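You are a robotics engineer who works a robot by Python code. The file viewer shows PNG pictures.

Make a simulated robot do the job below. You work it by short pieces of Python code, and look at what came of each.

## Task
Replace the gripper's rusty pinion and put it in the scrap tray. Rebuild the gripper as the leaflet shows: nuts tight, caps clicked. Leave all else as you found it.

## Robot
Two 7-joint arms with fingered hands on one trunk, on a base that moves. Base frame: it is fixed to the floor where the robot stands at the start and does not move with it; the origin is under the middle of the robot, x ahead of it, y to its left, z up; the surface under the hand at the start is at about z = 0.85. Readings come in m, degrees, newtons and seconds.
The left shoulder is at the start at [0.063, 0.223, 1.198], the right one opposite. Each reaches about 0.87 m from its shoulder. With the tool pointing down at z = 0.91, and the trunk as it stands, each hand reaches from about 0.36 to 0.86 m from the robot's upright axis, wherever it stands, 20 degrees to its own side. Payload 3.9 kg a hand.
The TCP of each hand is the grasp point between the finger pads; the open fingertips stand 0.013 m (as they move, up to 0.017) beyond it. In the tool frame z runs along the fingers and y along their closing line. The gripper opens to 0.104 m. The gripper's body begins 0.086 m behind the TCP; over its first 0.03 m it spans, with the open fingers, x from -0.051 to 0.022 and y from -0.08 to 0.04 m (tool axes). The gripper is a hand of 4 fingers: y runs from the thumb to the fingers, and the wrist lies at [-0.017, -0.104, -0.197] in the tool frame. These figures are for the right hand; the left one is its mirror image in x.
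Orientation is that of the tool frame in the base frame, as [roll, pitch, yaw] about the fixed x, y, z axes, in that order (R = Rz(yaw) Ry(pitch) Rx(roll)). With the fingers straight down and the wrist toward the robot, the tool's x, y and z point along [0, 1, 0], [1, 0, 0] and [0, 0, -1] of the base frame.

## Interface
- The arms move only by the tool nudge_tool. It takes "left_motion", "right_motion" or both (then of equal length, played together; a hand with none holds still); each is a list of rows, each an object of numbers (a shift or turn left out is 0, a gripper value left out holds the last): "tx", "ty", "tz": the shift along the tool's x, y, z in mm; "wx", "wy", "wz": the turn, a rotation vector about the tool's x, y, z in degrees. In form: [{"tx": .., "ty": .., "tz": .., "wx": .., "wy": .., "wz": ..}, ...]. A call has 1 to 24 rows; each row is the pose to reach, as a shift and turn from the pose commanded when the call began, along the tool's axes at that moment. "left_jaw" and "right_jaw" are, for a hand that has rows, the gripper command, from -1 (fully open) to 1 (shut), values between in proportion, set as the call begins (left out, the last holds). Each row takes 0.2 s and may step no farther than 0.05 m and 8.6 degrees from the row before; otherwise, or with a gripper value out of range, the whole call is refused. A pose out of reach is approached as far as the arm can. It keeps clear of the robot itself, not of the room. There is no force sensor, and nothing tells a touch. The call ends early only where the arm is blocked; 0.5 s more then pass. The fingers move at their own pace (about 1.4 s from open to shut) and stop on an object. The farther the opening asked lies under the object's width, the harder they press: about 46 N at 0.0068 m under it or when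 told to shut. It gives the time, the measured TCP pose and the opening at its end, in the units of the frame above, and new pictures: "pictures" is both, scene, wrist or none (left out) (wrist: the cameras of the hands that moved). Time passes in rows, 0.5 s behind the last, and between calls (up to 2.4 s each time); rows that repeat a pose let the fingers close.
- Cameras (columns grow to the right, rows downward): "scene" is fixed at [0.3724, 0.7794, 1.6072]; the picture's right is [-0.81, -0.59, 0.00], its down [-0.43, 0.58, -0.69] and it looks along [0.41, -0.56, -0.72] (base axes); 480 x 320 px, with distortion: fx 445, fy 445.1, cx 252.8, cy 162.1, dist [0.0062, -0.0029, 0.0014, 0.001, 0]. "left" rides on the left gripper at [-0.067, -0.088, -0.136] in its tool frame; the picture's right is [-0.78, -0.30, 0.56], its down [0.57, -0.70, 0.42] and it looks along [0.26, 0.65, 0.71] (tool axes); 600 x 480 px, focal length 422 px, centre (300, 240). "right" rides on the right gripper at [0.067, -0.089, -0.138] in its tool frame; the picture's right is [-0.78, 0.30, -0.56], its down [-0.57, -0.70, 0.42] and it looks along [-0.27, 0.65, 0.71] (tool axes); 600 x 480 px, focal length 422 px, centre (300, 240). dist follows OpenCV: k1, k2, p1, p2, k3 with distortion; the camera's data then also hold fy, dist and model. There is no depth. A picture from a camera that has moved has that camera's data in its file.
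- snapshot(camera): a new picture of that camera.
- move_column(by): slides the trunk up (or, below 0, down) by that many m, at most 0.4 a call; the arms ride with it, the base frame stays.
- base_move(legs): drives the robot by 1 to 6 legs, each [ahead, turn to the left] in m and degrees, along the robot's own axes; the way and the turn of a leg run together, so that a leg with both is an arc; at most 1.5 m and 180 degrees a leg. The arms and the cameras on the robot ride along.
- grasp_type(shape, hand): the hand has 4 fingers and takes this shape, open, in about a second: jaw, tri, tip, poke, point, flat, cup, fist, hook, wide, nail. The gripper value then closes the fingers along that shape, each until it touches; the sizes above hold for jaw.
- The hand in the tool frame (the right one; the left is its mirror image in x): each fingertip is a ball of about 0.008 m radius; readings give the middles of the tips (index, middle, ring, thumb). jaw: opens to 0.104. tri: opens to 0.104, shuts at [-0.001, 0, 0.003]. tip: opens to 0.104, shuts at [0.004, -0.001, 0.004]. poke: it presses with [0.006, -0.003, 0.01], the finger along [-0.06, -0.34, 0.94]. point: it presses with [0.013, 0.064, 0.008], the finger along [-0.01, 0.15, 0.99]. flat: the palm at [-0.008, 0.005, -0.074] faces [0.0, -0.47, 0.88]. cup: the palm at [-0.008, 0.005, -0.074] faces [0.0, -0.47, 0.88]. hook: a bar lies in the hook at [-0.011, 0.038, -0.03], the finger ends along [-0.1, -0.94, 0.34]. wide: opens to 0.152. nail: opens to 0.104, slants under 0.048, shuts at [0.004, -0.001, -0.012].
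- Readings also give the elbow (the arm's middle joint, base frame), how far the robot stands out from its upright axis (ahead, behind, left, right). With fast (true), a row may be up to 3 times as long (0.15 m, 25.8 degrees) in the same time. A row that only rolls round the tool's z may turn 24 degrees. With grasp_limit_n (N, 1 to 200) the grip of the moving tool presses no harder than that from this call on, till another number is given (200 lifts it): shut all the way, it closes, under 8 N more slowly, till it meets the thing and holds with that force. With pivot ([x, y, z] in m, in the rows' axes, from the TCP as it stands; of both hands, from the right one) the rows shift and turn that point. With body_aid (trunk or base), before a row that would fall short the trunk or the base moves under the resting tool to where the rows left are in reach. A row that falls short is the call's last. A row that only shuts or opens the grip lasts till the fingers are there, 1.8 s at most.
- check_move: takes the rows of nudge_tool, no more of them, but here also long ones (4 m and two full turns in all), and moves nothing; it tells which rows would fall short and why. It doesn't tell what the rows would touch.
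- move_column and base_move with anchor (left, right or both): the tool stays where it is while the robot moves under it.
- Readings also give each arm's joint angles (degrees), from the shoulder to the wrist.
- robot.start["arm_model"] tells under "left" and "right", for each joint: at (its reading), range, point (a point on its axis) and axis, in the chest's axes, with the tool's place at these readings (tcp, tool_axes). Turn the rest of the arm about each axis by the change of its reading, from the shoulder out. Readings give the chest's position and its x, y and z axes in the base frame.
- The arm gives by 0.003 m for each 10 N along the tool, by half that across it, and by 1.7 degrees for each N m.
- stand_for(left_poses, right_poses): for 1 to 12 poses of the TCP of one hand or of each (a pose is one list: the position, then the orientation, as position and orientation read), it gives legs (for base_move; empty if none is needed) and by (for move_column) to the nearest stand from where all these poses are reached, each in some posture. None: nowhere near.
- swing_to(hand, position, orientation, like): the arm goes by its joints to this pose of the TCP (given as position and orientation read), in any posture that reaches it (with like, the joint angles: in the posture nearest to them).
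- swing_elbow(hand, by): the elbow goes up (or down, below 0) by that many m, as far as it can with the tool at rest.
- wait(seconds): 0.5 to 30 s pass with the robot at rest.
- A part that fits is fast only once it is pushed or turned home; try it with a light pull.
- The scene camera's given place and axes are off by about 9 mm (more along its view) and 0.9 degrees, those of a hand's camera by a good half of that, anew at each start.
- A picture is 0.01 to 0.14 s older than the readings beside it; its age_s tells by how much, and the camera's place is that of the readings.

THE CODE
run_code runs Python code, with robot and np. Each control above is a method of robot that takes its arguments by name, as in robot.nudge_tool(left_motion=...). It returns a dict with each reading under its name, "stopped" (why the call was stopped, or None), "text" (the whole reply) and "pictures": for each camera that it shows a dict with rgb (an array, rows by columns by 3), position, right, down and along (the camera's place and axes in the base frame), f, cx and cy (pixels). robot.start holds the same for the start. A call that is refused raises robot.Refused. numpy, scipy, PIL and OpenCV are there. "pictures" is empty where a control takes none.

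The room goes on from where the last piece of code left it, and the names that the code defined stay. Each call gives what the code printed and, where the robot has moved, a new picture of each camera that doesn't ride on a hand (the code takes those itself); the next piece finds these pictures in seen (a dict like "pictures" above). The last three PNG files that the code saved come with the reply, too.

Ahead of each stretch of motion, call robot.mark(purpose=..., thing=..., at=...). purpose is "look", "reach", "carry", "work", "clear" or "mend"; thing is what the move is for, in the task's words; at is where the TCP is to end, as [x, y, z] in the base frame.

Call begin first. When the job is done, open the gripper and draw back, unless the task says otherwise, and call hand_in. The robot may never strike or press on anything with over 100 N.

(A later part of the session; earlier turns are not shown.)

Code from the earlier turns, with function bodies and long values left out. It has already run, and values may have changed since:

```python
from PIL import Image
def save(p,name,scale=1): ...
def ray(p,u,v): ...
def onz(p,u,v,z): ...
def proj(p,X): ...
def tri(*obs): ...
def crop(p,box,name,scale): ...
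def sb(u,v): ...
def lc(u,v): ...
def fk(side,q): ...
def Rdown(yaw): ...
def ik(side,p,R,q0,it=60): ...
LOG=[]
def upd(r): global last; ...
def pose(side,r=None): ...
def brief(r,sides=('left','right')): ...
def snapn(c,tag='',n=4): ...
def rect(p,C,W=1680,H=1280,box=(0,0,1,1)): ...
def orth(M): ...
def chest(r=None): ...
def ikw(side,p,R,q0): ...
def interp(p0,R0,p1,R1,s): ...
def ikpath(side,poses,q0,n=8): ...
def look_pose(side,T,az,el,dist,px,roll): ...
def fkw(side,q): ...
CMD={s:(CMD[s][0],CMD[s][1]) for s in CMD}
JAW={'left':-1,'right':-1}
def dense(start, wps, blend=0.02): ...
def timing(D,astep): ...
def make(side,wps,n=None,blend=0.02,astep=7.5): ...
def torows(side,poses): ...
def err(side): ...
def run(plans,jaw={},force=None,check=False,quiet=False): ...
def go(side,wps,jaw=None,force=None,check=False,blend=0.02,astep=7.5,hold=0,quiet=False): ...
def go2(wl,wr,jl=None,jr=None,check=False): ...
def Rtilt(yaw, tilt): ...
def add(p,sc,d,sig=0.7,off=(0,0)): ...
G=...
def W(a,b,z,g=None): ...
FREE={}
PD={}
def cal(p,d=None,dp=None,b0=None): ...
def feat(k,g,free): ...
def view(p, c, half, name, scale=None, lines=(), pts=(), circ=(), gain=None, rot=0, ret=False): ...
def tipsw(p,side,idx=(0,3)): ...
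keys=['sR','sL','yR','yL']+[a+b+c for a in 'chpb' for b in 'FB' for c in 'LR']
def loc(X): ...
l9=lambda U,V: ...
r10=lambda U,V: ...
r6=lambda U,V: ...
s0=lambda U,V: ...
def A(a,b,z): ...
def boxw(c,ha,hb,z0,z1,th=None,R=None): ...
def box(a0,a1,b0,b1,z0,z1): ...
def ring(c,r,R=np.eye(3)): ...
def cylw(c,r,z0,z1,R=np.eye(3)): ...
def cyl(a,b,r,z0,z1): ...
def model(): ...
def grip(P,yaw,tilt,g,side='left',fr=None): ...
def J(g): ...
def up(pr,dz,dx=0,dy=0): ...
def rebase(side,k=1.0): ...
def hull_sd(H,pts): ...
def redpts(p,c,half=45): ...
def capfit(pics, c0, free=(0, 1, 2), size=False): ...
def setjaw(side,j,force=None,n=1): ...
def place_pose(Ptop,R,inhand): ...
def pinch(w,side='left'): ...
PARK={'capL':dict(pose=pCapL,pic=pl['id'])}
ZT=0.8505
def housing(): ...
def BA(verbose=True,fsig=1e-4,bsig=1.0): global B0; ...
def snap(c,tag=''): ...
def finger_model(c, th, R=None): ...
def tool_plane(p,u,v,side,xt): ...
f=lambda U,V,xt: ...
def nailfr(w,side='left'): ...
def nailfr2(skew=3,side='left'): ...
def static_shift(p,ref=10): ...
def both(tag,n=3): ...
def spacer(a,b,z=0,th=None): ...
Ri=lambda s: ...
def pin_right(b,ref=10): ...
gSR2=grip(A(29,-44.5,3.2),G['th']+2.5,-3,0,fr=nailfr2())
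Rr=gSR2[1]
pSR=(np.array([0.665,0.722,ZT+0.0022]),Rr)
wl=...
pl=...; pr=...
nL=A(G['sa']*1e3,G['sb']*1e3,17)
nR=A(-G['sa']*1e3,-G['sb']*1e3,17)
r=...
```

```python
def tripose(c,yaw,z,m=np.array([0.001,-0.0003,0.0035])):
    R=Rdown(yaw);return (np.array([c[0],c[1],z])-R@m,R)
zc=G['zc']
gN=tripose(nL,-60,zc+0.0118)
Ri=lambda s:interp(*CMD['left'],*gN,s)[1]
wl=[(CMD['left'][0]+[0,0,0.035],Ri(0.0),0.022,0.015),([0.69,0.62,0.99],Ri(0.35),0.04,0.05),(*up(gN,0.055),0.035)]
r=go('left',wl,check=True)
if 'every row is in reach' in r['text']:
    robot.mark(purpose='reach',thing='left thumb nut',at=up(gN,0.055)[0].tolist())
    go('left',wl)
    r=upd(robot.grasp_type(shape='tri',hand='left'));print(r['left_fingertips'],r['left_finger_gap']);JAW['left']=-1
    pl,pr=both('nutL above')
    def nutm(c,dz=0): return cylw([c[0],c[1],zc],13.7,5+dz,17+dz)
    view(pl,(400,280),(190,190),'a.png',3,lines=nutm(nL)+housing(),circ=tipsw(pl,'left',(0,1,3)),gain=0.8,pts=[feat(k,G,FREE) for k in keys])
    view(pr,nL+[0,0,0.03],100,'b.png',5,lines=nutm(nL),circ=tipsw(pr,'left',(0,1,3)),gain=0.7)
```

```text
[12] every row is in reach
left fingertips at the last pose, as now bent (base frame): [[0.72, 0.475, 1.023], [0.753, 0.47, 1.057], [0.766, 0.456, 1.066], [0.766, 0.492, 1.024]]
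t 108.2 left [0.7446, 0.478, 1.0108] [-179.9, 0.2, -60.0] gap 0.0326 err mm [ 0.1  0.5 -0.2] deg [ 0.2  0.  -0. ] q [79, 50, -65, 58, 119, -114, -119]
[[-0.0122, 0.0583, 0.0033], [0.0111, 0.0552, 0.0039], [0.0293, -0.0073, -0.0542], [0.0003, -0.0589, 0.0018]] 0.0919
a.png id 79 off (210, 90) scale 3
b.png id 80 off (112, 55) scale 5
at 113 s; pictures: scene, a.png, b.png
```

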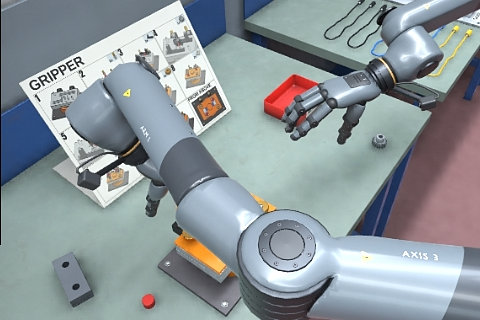

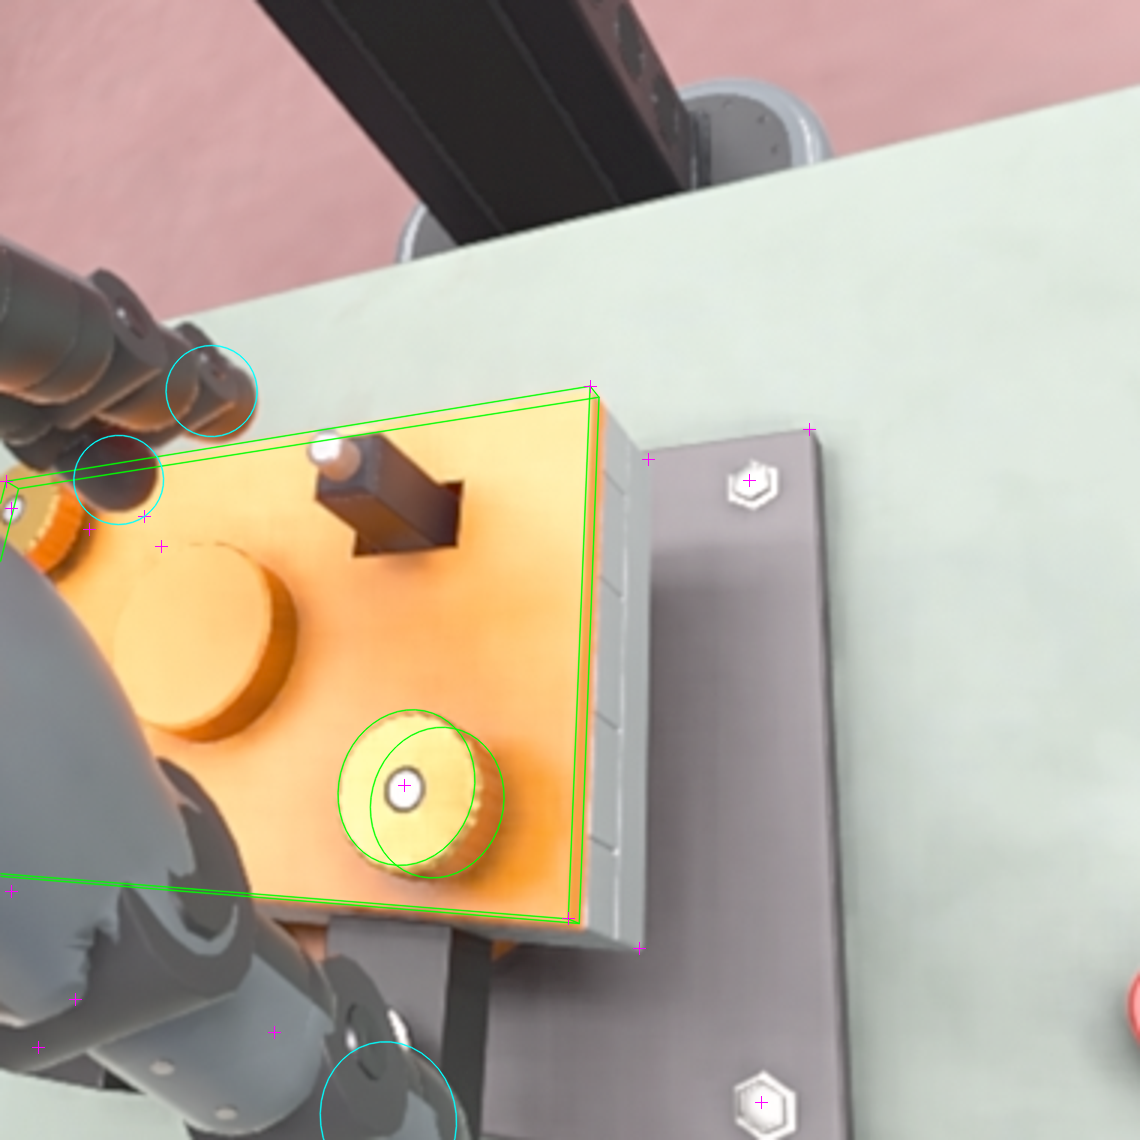

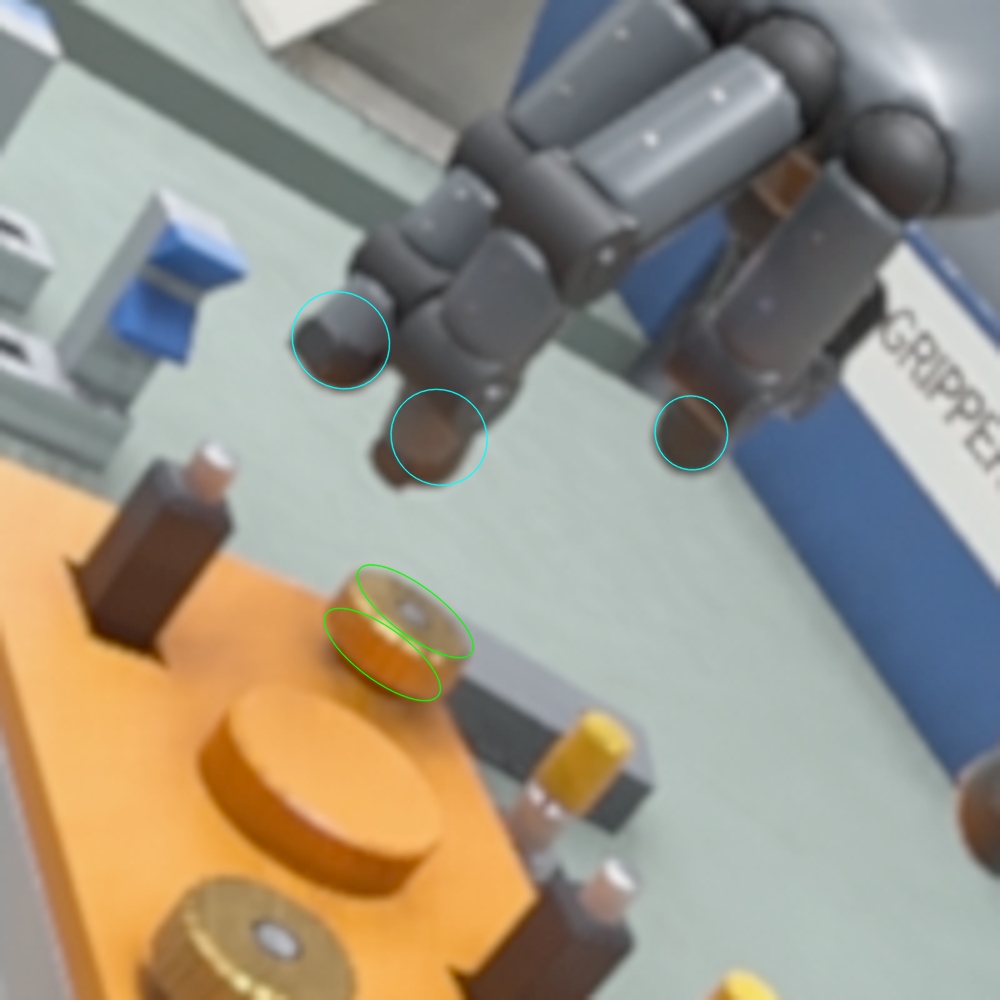

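```python
gN=tripose(nL,-60,zc+0.0142)
robot.mark(purpose='reach',thing='left thumb nut',at=gN[0].tolist())
r=go('left',[(*up(gN,0.04),0.004,0.003),(*up(gN,0.012),0.012,0.003),(*gN,0.006)],jaw=J(0.040));print(r['left_fingertips'])
pl,pr=both('nutL open');print([loc(t[0]) for t in tipsw(pl,'left',(0,1,3))])
view(pl,(320,300),(120,120),'a.png',4,lines=nutm(nL),circ=tipsw(pl,'left',(0,1,3)),gain=0.8)
view(pr,nL,60,'b.png',9,lines=nutm(nL),circ=tipsw(pr,'left',(0,1,3)),gain=0.6)
```

```text
t 115.4 left [0.7445, 0.4784, 0.9579] [-179.8, 0.2, -60.0] gap 0.0393 err mm [-0.   0.9 -0.5] deg [ 0.3 -0.1 -0. ] q [77, 48, -70, 57, 120, -109, -122]
[[-0.0082, 0.0283, 0.0042], [0.0111, 0.028, 0.0038], [0.03, -0.0072, -0.0526], [-0.0004, -0.0288, 0.0029]]
[array([ 4.3, 54.3, 12.9]), array([14.4, 37.8, 13.3]), array([57.4, 76.6, 14.4])]
a.png id 81 off (200, 180) scale 4
b.png id 82 off (135, 117) scale 9
at 115 s; pictures: scene, a.png, b.png
```

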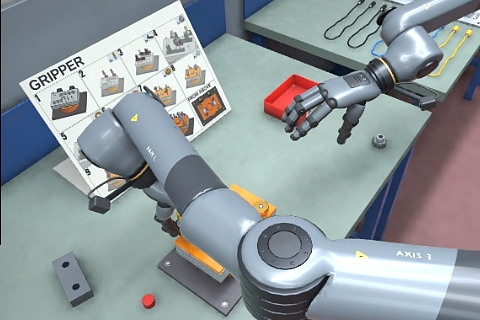

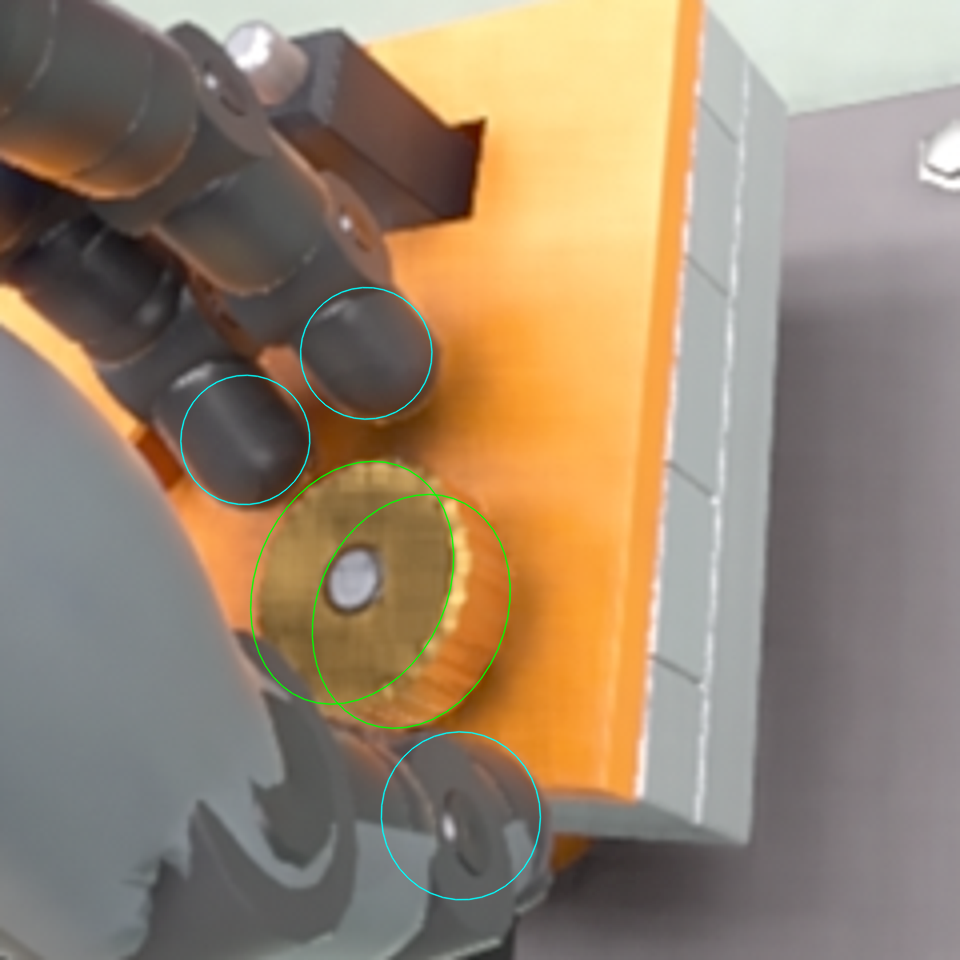

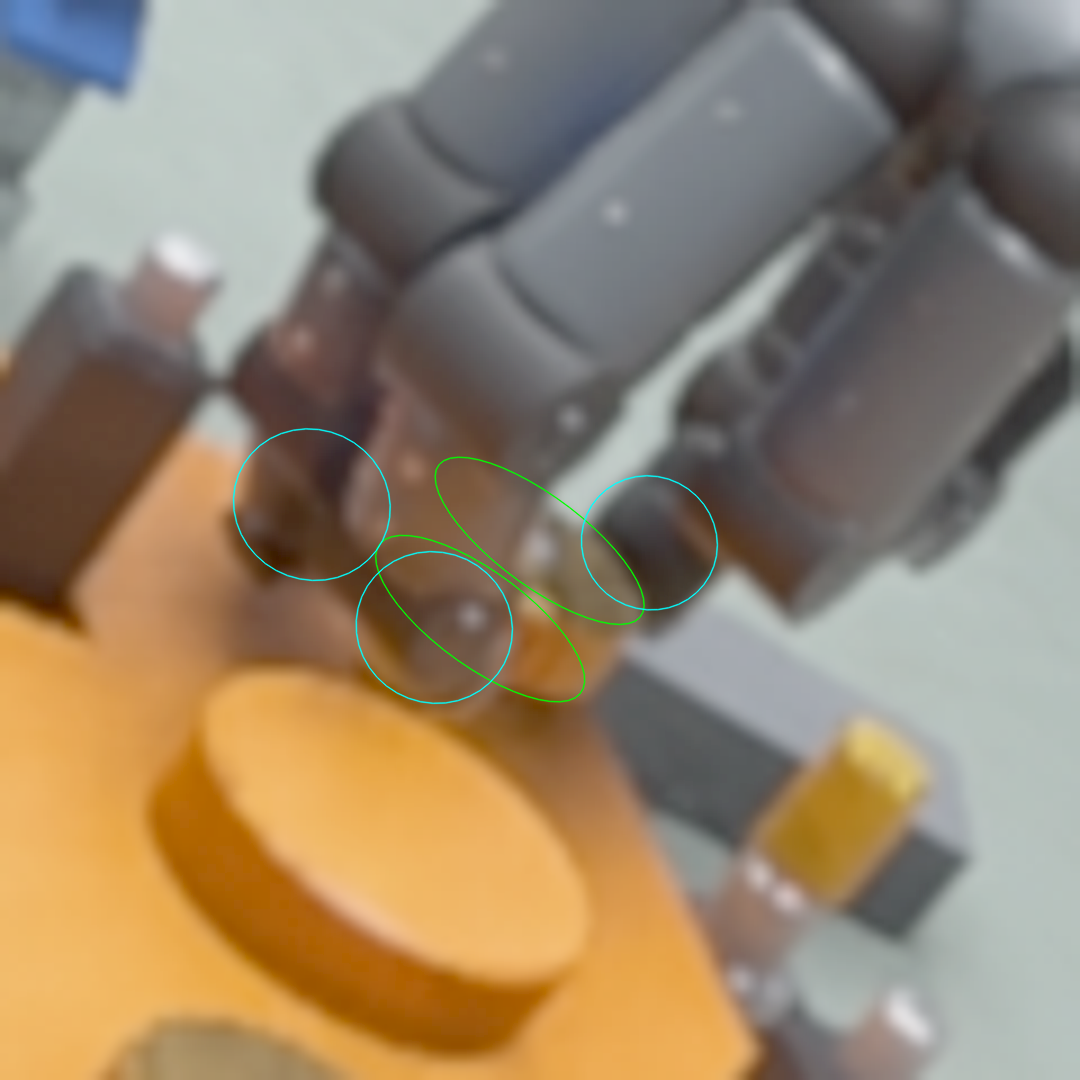

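```python
zN=zc+0.0125
gN=tripose(nL,-60,zN)
robot.mark(purpose='work',thing='left thumb nut',at=gN[0].tolist())
r=go('left',[(*gN,0.003)],jaw=1,force=30,hold=4);print(r['left_fingertips'])
pc,prc=both('nutL closed',2);print([loc(t[0]) for t in tipsw(pc,'left',(0,1,3))])
def turn(c,y0,y1,z0,z1,step=8.0,jaw=None,force=None,m=np.array([0.001,-0.0003,0.0035]),lead=0):
    n=int(np.ceil(abs(y1-y0)/step));w=np.ones(n+1);w[0]=w[-1]=0.5;s=np.cumsum(w)/w.sum()
    ps=[tripose(c,y0,z0,m)]*lead+[tripose(c,y0+(y1-y0)*k,z0+(z1-z0)*k,m) for k in s]
    while ps:
        r=run({'left':ps[:24]},{'left':jaw},force);ps=ps[24:];jaw=None
        if r['stopped']:break
    return r
r=turn(nL,-60,-15,zN,zN+0.0003,7.5);print(r['left_fingertips'])
pl,pr=both('nutL 45',2);print([loc(t[0]) for t in tipsw(pl,'left',(0,1,3))])
Image.fromarray(np.hstack([view(p,(310,310),(80,90),'',5,lines=nutm(nL),circ=tipsw(p,'left',(0,1,3)),gain=0.8,ret=True) for p in(pc,pl)])).save('a.png')
```

```text
t 116.9 left [0.7449, 0.4799, 0.9554] [-179.9, 0.2, -59.9] gap 0.0196 err mm [ 0.4  2.4 -1.3] deg [0.2 0.  0.1] q [76, 48, -70, 57, 119, -109, -123]
[[-0.008, 0.016, 0.0044], [0.0107, 0.0182, 0.0031], [0.0304, -0.0061, -0.0576], [0.0001, -0.0184, 0.0019]]
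[array([15.4, 61.8, 10.3]), array([23.1, 44.6, 11.5]), array([49.1, 72.4, 12.8])]
t 118.7 left [0.744, 0.4798, 0.9564] [180.0, 0.3, -14.6] gap 0.0178 err mm [-0.2  3.  -0.6] deg [0.1 0.3 0.4] q [70, 64, -68, 75, 128, -81, -85]
[[-0.008, 0.016, 0.0044], [0.0105, 0.017, 0.0029], [0.0296, -0.0037, -0.0643], [0.0015, -0.0189, 0.0021]]
[array([20.7, 49.4, 11.4]), array([38.4, 44. , 12.8]), array([38.4, 81. , 13.6])]
 id 83 off (230, 220) scale 5
 id 85 off (230, 220) scale 5
at 119 s; pictures: scene, a.png
```

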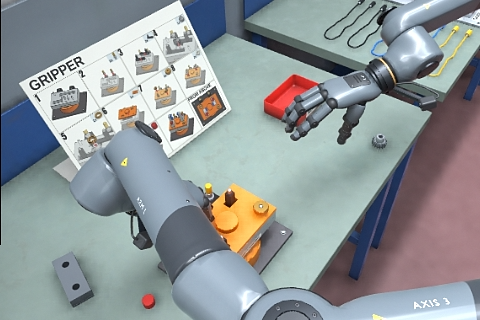

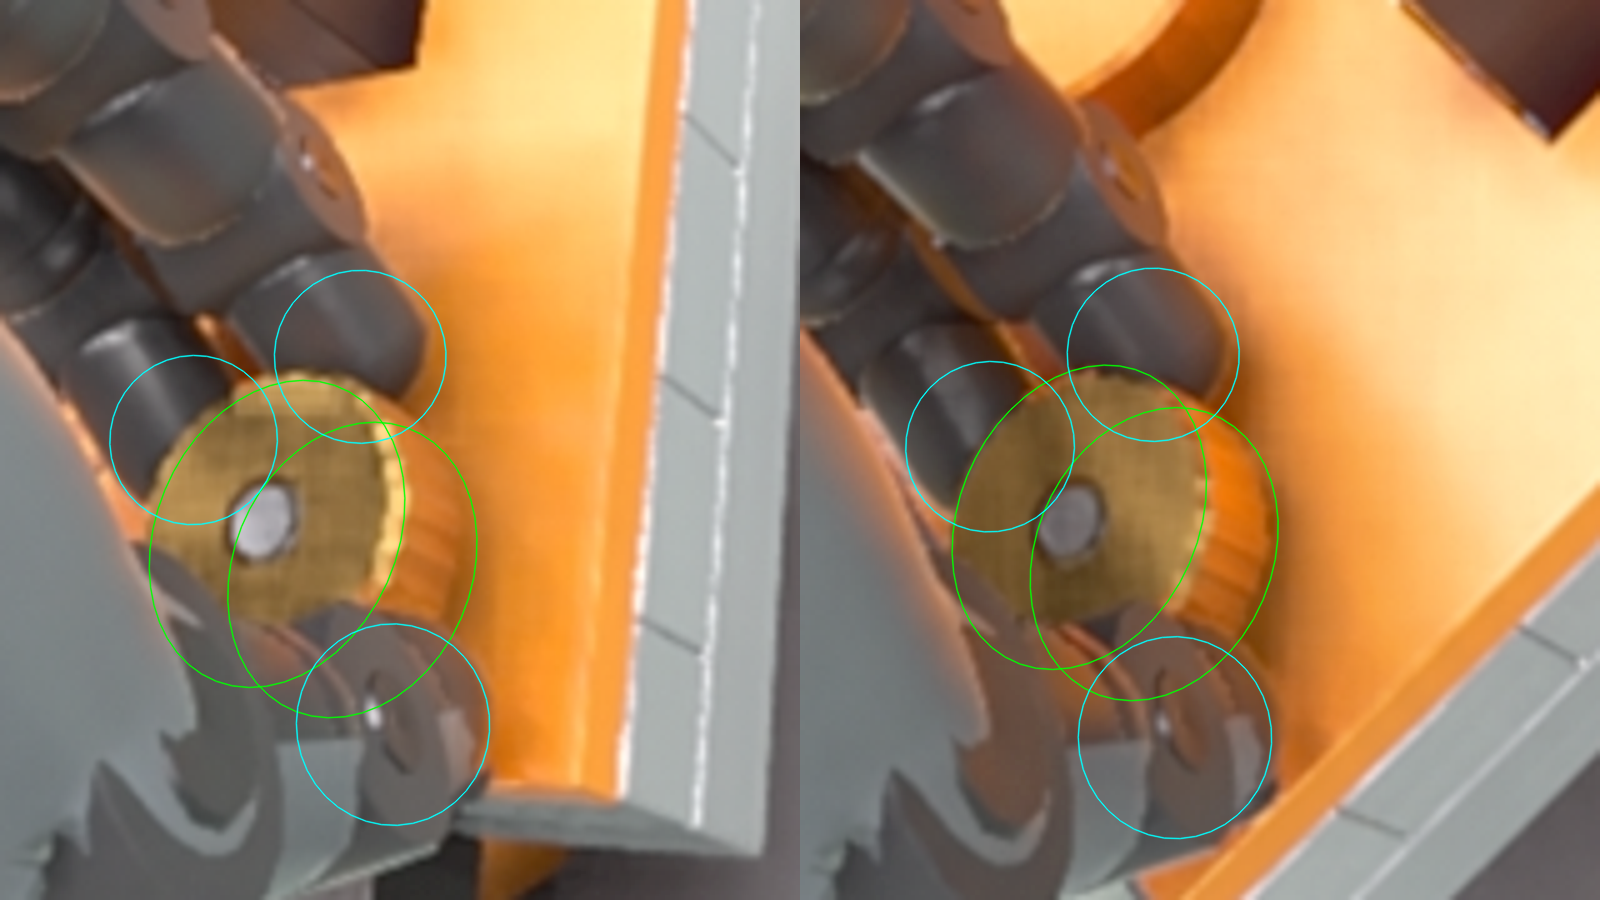

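```python
MT=np.array([0.0018,0.0010,0.0035])
r=turn(nL,-15,120,zN+0.0003,zN+0.0013,8,m=MT);print(r['left_fingertips'])
pl,pr=both('nutL 180',3);print([loc(t[0]) for t in tipsw(pl,'left',(0,1,3))])
view(pl,(310,310),(80,90),'a.png',6,lines=nutm(nL),gain=0.8)
Image.fromarray(np.hstack([view(p,nL,(35,35),'',10,lines=nutm(nL),gain=0.7,ret=True) for p in(LOG[80],pr)])).save('b.png')
```

```text
t 122.5 left [0.7442, 0.4752, 0.9565] [-179.9, 0.2, 119.8] gap 0.0177 err mm [-1.1  0.5 -1.5] deg [-0.2 -0.  -0.2] q [70, 77, -84, 120, 46, -73, 100]
[[-0.008, 0.016, 0.0044], [0.0105, 0.017, 0.0029], [0.0296, -0.0037, -0.0643], [-0.0001, -0.0178, 0.0018]]
[array([50.4, 59.6, 11.4]), array([41.9, 76.1, 12.8]), array([17.3, 49.3, 14. ])]
a.png id 87 off (230, 220) scale 6
 id 80 off (160, 142) scale 10
 id 88 off (160, 142) scale 10
at 122 s; pictures: scene, a.png, b.png
```

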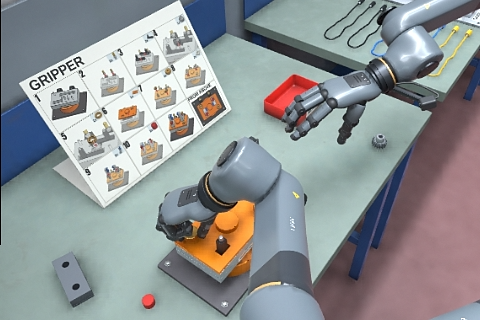

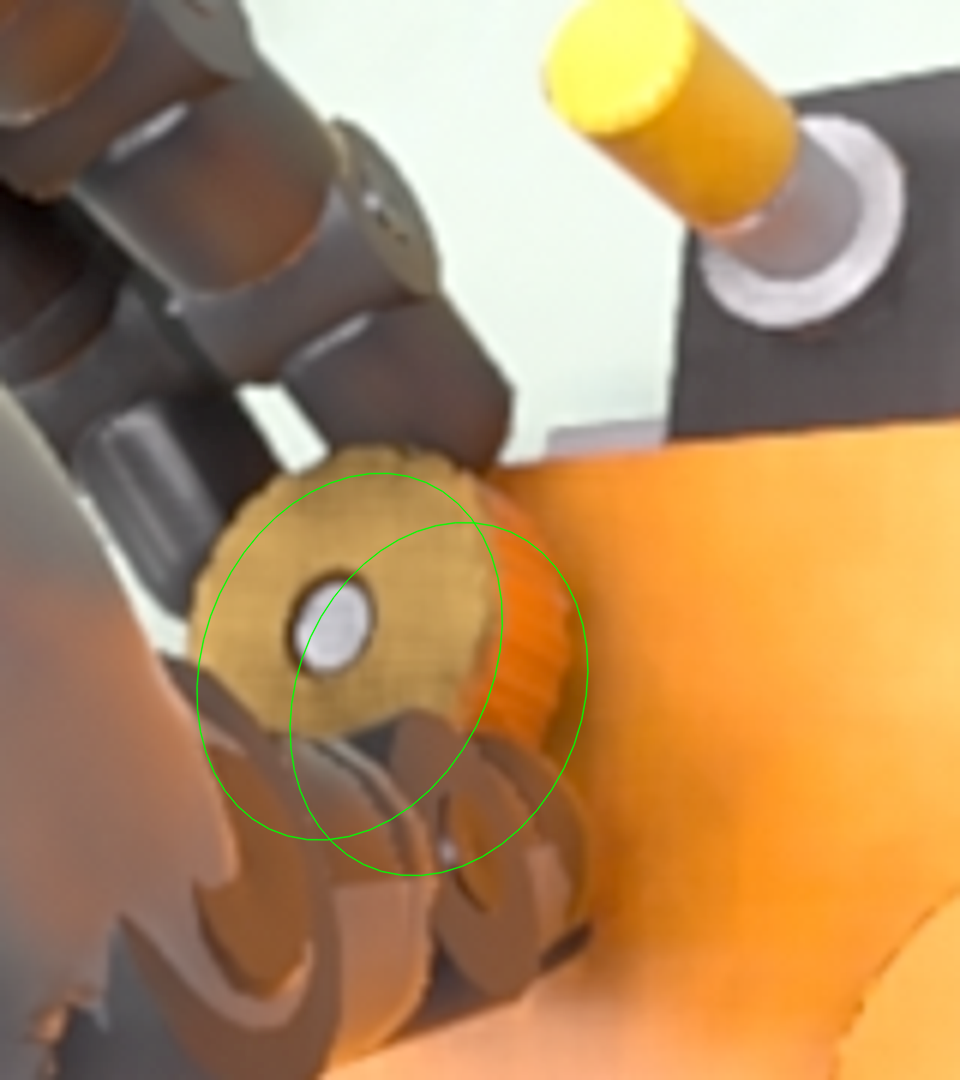

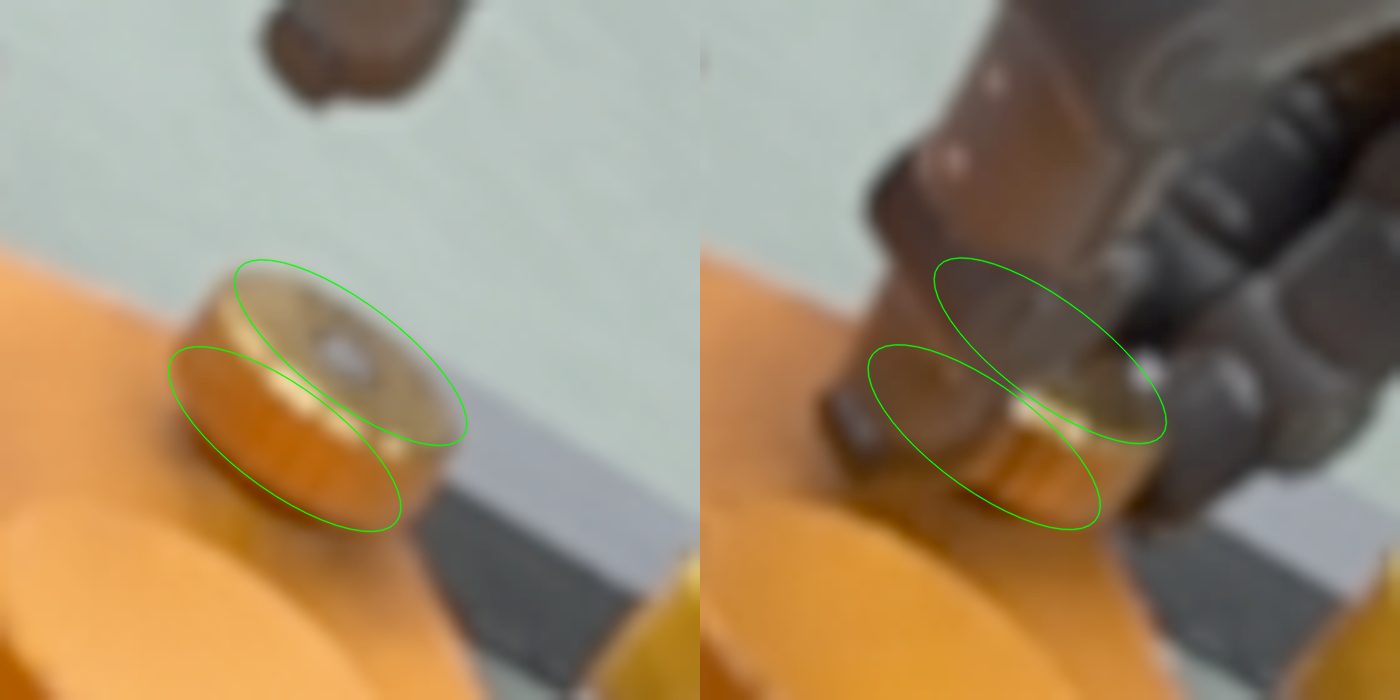

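```python
def back(c,y0,y1,z0,z1,gap=0.033,step=18):
    Z=np.array([0,0,0.0035]);n=int(np.ceil(abs(y1-y0)/step));w=np.ones(n+1);w[0]=w[-1]=0.5;s=np.cumsum(w)/w.sum()
    ps=[tripose(c,y0,z0,MT),tripose(c,y0,z1,Z)]+[tripose(c,y0+(y1-y0)*k,z1,Z) for k in s]+[tripose(c,y1,z1,MT)]
    return run({'left':ps},{'left':J(gap)})
robot.mark(purpose='work',thing='left thumb nut',at=gN[0].tolist())
r=back(nL,120,-55,zN+0.0013,zN+0.001);print(r['left_fingertips'])
pl,pr=both('nutL back1',3)
Image.fromarray(np.hstack([view(p,nL,(70,70),'',5,lines=nutm(nL)+housing(),gain=0.8,ret=True) for p in(LOG[81],pl)])).save('a.png')
Image.fromarray(np.hstack([view(p,nL,(35,35),'',10,lines=nutm(nL),gain=0.7,ret=True) for p in(LOG[82],pr)])).save('b.png')
```

```text
t 126.6 left [0.7448, 0.4806, 0.9571] [179.9, -0.2, -55.0] gap 0.0333 err mm [-0.3  1.7 -0.6] deg [-0.2 -0.  -0. ] q [76, 50, -71, 58, 122, -106, -119]
[[-0.0092, 0.0255, 0.0045], [0.0107, 0.0252, 0.0042], [0.03, -0.0066, -0.0545], [0.0003, -0.0258, 0.0034]]
 id 81 off (217, 255) scale 5
 id 89 off (216, 256) scale 5
 id 82 off (160, 142) scale 10
 id 90 off (160, 142) scale 10
at 127 s; pictures: scene, a.png, b.png
```

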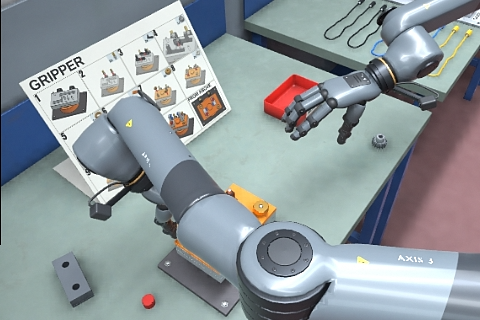

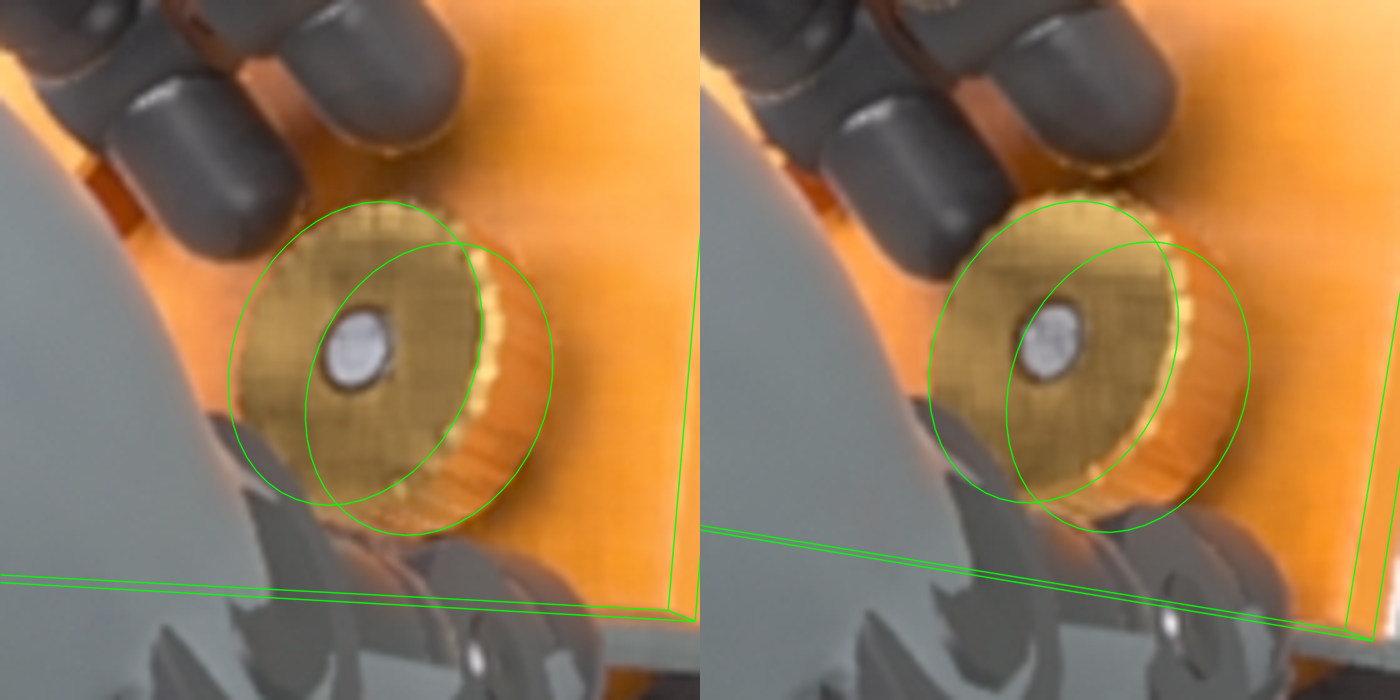

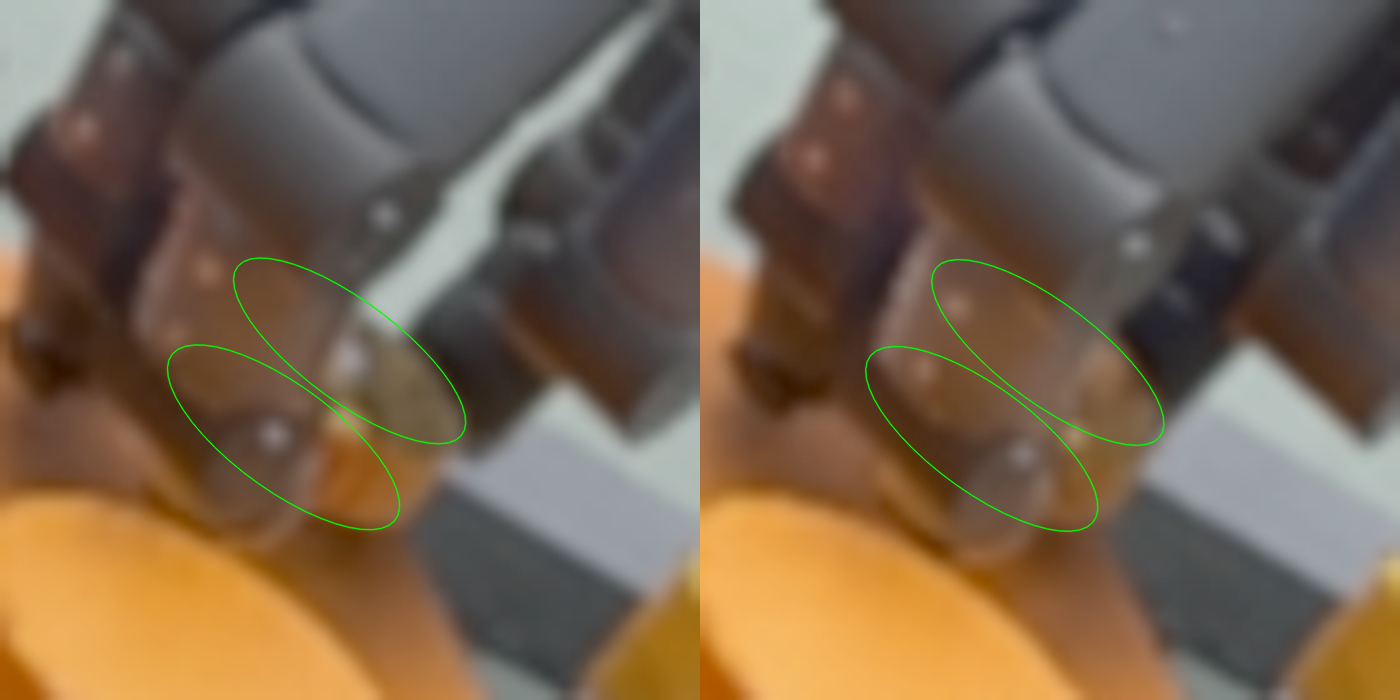

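```python
robot.mark(purpose='work',thing='left thumb nut',at=gN[0].tolist())
r=setjaw('left',1,30)
r=turn(nL,-55,125,zN+0.001,zN+0.0045,8.2,m=MT);print(r['left_fingertips'])
pl,pr=both('nutL 360',3);print([loc(t[0]) for t in tipsw(pl,'left',(0,1,3))])
view(pl,(310,310),(80,90),'a.png',6,lines=nutm(nL),gain=0.8)
Image.fromarray(np.hstack([view(p,nL,(35,35),'',10,lines=nutm(nL),gain=0.7,ret=True) for p in(LOG[88],pr)])).save('b.png')
```

```text
t 127.9 left [0.7447, 0.4804, 0.9567] [180.0, -0.1, -54.9] gap 0.0179 err mm [-0.4  1.5 -1. ] deg [-0.1 -0.1  0.1] q [76, 50, -71, 58, 122, -106, -119]
  tips [-0.0083, 0.0168, 0.0043] [-0.0002, -0.0185, 0.0027]
t 132.8 left [0.7454, 0.4743, 0.959] [179.9, 0.4, 125.3] gap 0.0169 err mm [-0.1 -0.5 -2.2] deg [-0.3 -0.3  0.3] q [74, 76, -87, 120, 48, -76, 105]
[[-0.0086, 0.0153, 0.0038], [0.0105, 0.0172, 0.0039], [0.0296, -0.0045, -0.0651], [-0.0002, -0.0185, 0.0027]]
[array([51.3, 59.5, 14.6]), array([41.6, 76.1, 14.4]), array([19. , 46.5, 15.6])]
a.png id 91 off (230, 220) scale 6
 id 88 off (160, 142) scale 10
 id 92 off (160, 142) scale 10
at 133 s; pictures: scene, a.png, b.png
```

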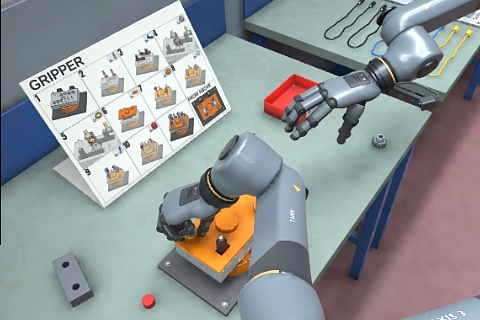

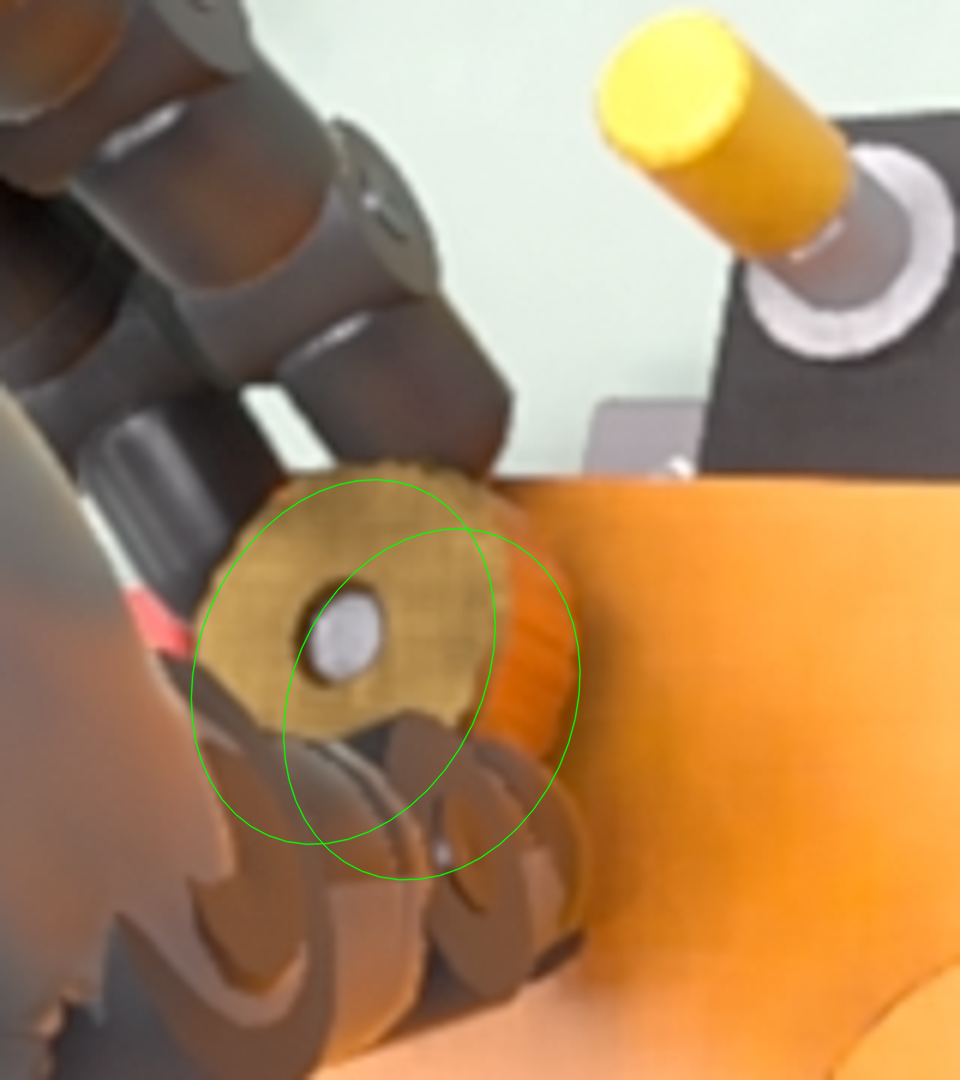

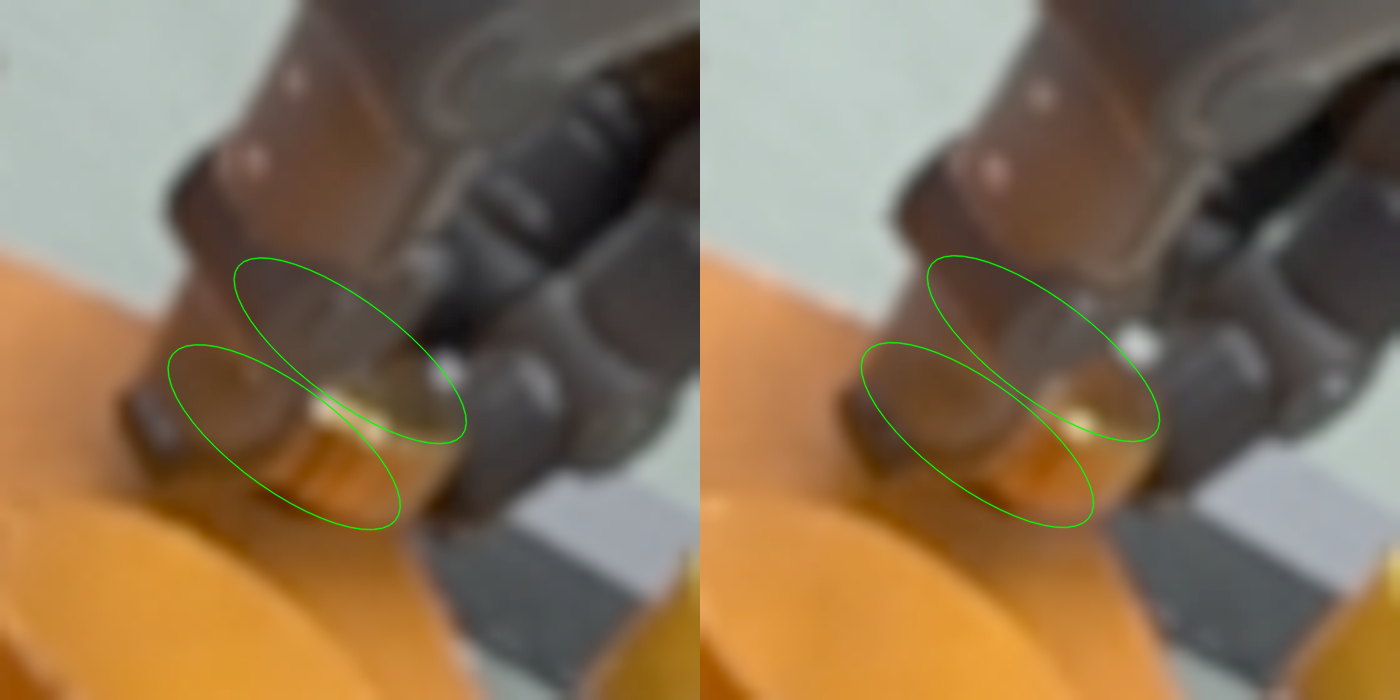

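```python
def loosen(c,y0,y1,zg,pull=0.0032,first=False,yprev=None):
    if not first: back(c,yprev if yprev is not None else y1,y0,CMD['left'][0][2]-0.0035,zg)
    setjaw('left',1,30)
    r=turn(c,y0,y1,zg,zg+pull+0.0006,8.3,m=MT);print(r['left_fingertips'])
    pl,pr=both('nut stroke',2)
    Image.fromarray(np.hstack([view(pl,(295,325),(50,50),'',7,gain=0.8,ret=True),view(pr,c,(35,35),'',10,lines=nutm(c),gain=0.7,ret=True)])).save('a.png')
    return pl,pr
robot.mark(purpose='work',thing='left thumb nut',at=gN[0].tolist())
pl,pr=loosen(nL,-55,130,zN+0.0012,yprev=125)
```

```text
t 137.0 left [0.7458, 0.4791, 0.9581] [-179.9, -0.2, -54.8] gap 0.0332 err mm [0.7 0.2 0.2] deg [-0.1 -0.2  0.2] q [76, 49, -70, 58, 121, -106, -119]
t 138.4 left [0.7459, 0.4793, 0.9578] [-179.9, 0.0, -54.7] gap 0.0182 err mm [ 0.8  0.4 -0.1] deg [ 0.1 -0.1  0.3] q [76, 49, -70, 58, 121, -106, -119]
  tips [-0.0082, 0.0179, 0.0038] [-0.0002, -0.0173, 0.0029]
t 143.7 left [0.7442, 0.4758, 0.9583] [-179.9, 0.2, 130.1] gap 0.0167 err mm [-1.5  1.  -3.4] deg [-0.2 -0.1  0.1] q [75, 74, -88, 119, 50, -79, 110]
[[-0.0082, 0.0169, 0.0044], [0.0107, 0.0173, 0.004], [0.0297, -0.0046, -0.0649], [-0.0008, -0.0174, 0.0027]]
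 id 93 off (245, 275) scale 7
 id 94 off (160, 142) scale 10
at 144 s; pictures: scene, a.png
```

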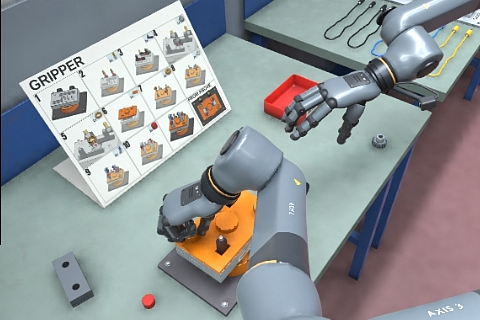

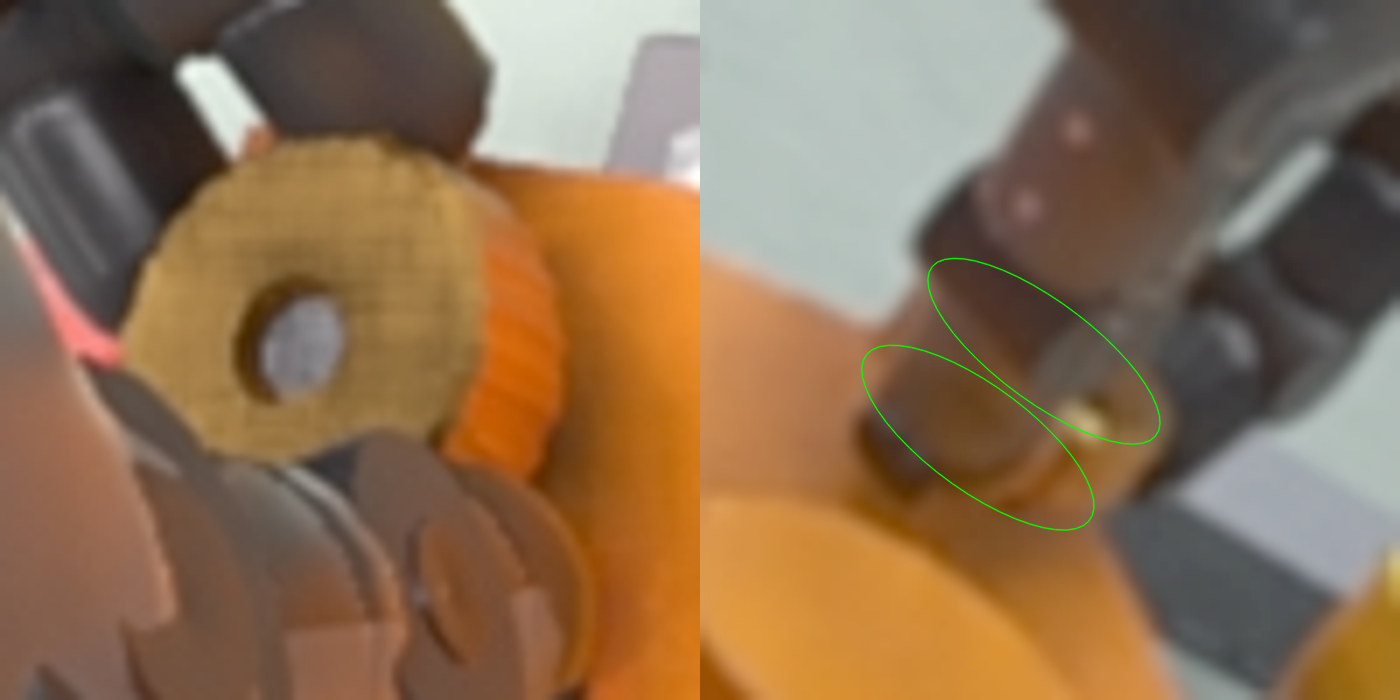

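```python
pl,pr=loosen(nL,-55,130,zN+0.0016,pull=0.0028)
```

```text
t 148.1 left [0.7467, 0.4801, 0.9572] [179.7, -0.1, -54.8] gap 0.033 err mm [ 1.6  1.2 -1.1] deg [-0.3  0.2  0.2] q [78, 49, -74, 56, 124, -106, -120]
t 149.4 left [0.7468, 0.4798, 0.957] [179.7, 0.0, -54.7] gap 0.019 err mm [ 1.7  0.9 -1.3] deg [-0.2  0.2  0.3] q [78, 49, -74, 56, 124, -106, -120]
  tips [-0.0081, 0.0174, 0.0044] [0.0001, -0.0166, 0.0014]
t 154.7 left [0.7445, 0.4751, 0.9593] [-179.9, 0.4, 130.0] gap 0.0175 err mm [-1.2  0.3 -2.4] deg [-0.4 -0.2 -0. ] q [76, 74, -90, 118, 49, -78, 110]
[[-0.0086, 0.0169, 0.0045], [0.0113, 0.0168, 0.0038], [0.0301, -0.0048, -0.0634], [-0.0013, -0.0174, 0.0035]]
 id 95 off (245, 275) scale 7
 id 96 off (160, 142) scale 10
at 155 s; pictures: scene, a.png
```

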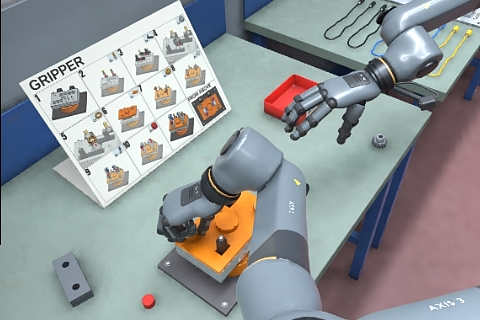

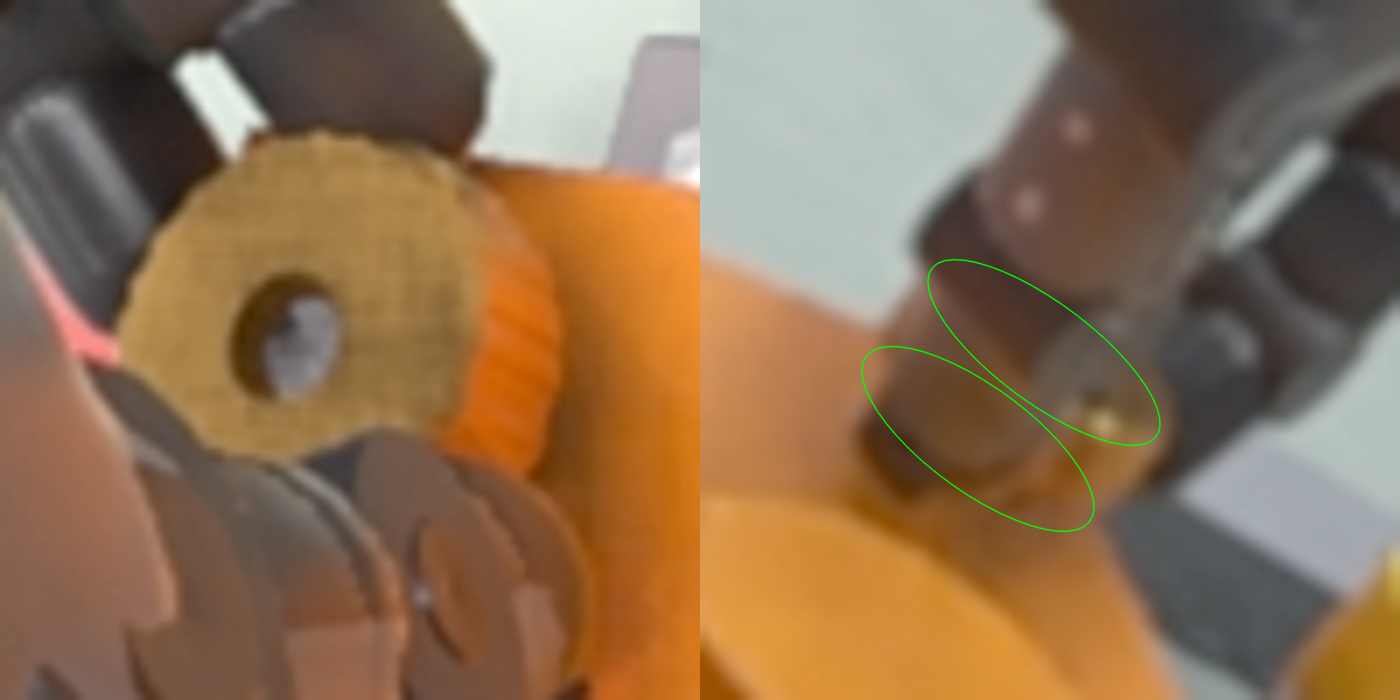

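```python
pl,pr=loosen(nL,-55,130,zN+0.0023,pull=0.0028)
```

```text
t 159.1 left [0.745, 0.48, 0.9581] [179.6, 0.0, -55.2] gap 0.0324 err mm [-0.1  1.1 -0.9] deg [-0.2  0.3 -0.2] q [78, 49, -74, 56, 124, -106, -120]
t 160.4 left [0.7445, 0.48, 0.958] [179.7, 0.2, -54.9] gap 0.017 err mm [-0.6  1.1 -1. ] deg [-0.   0.4  0.1] q [78, 49, -74, 56, 124, -106, -120]
  tips [-0.0078, 0.0169, 0.0037] [0.0001, -0.0165, 0.0035]
t 165.6 left [0.7465, 0.4757, 0.9604] [-179.9, 0.3, 130.1] gap 0.0158 err mm [ 0.8  0.9 -2. ] deg [-0.3 -0.1  0.1] q [77, 74, -91, 118, 49, -78, 111]
[[-0.0084, 0.0154, 0.0038], [0.0106, 0.0171, 0.0045], [0.0308, -0.0035, -0.064], [-0.0002, -0.0184, 0.0036]]
observer shift [ 0.2347 -0.8027] 0.984004107796129
 id 97 off (245, 275) scale 7
 id 98 off (159, 141) scale 10
at 166 s; pictures: scene, a.png
```

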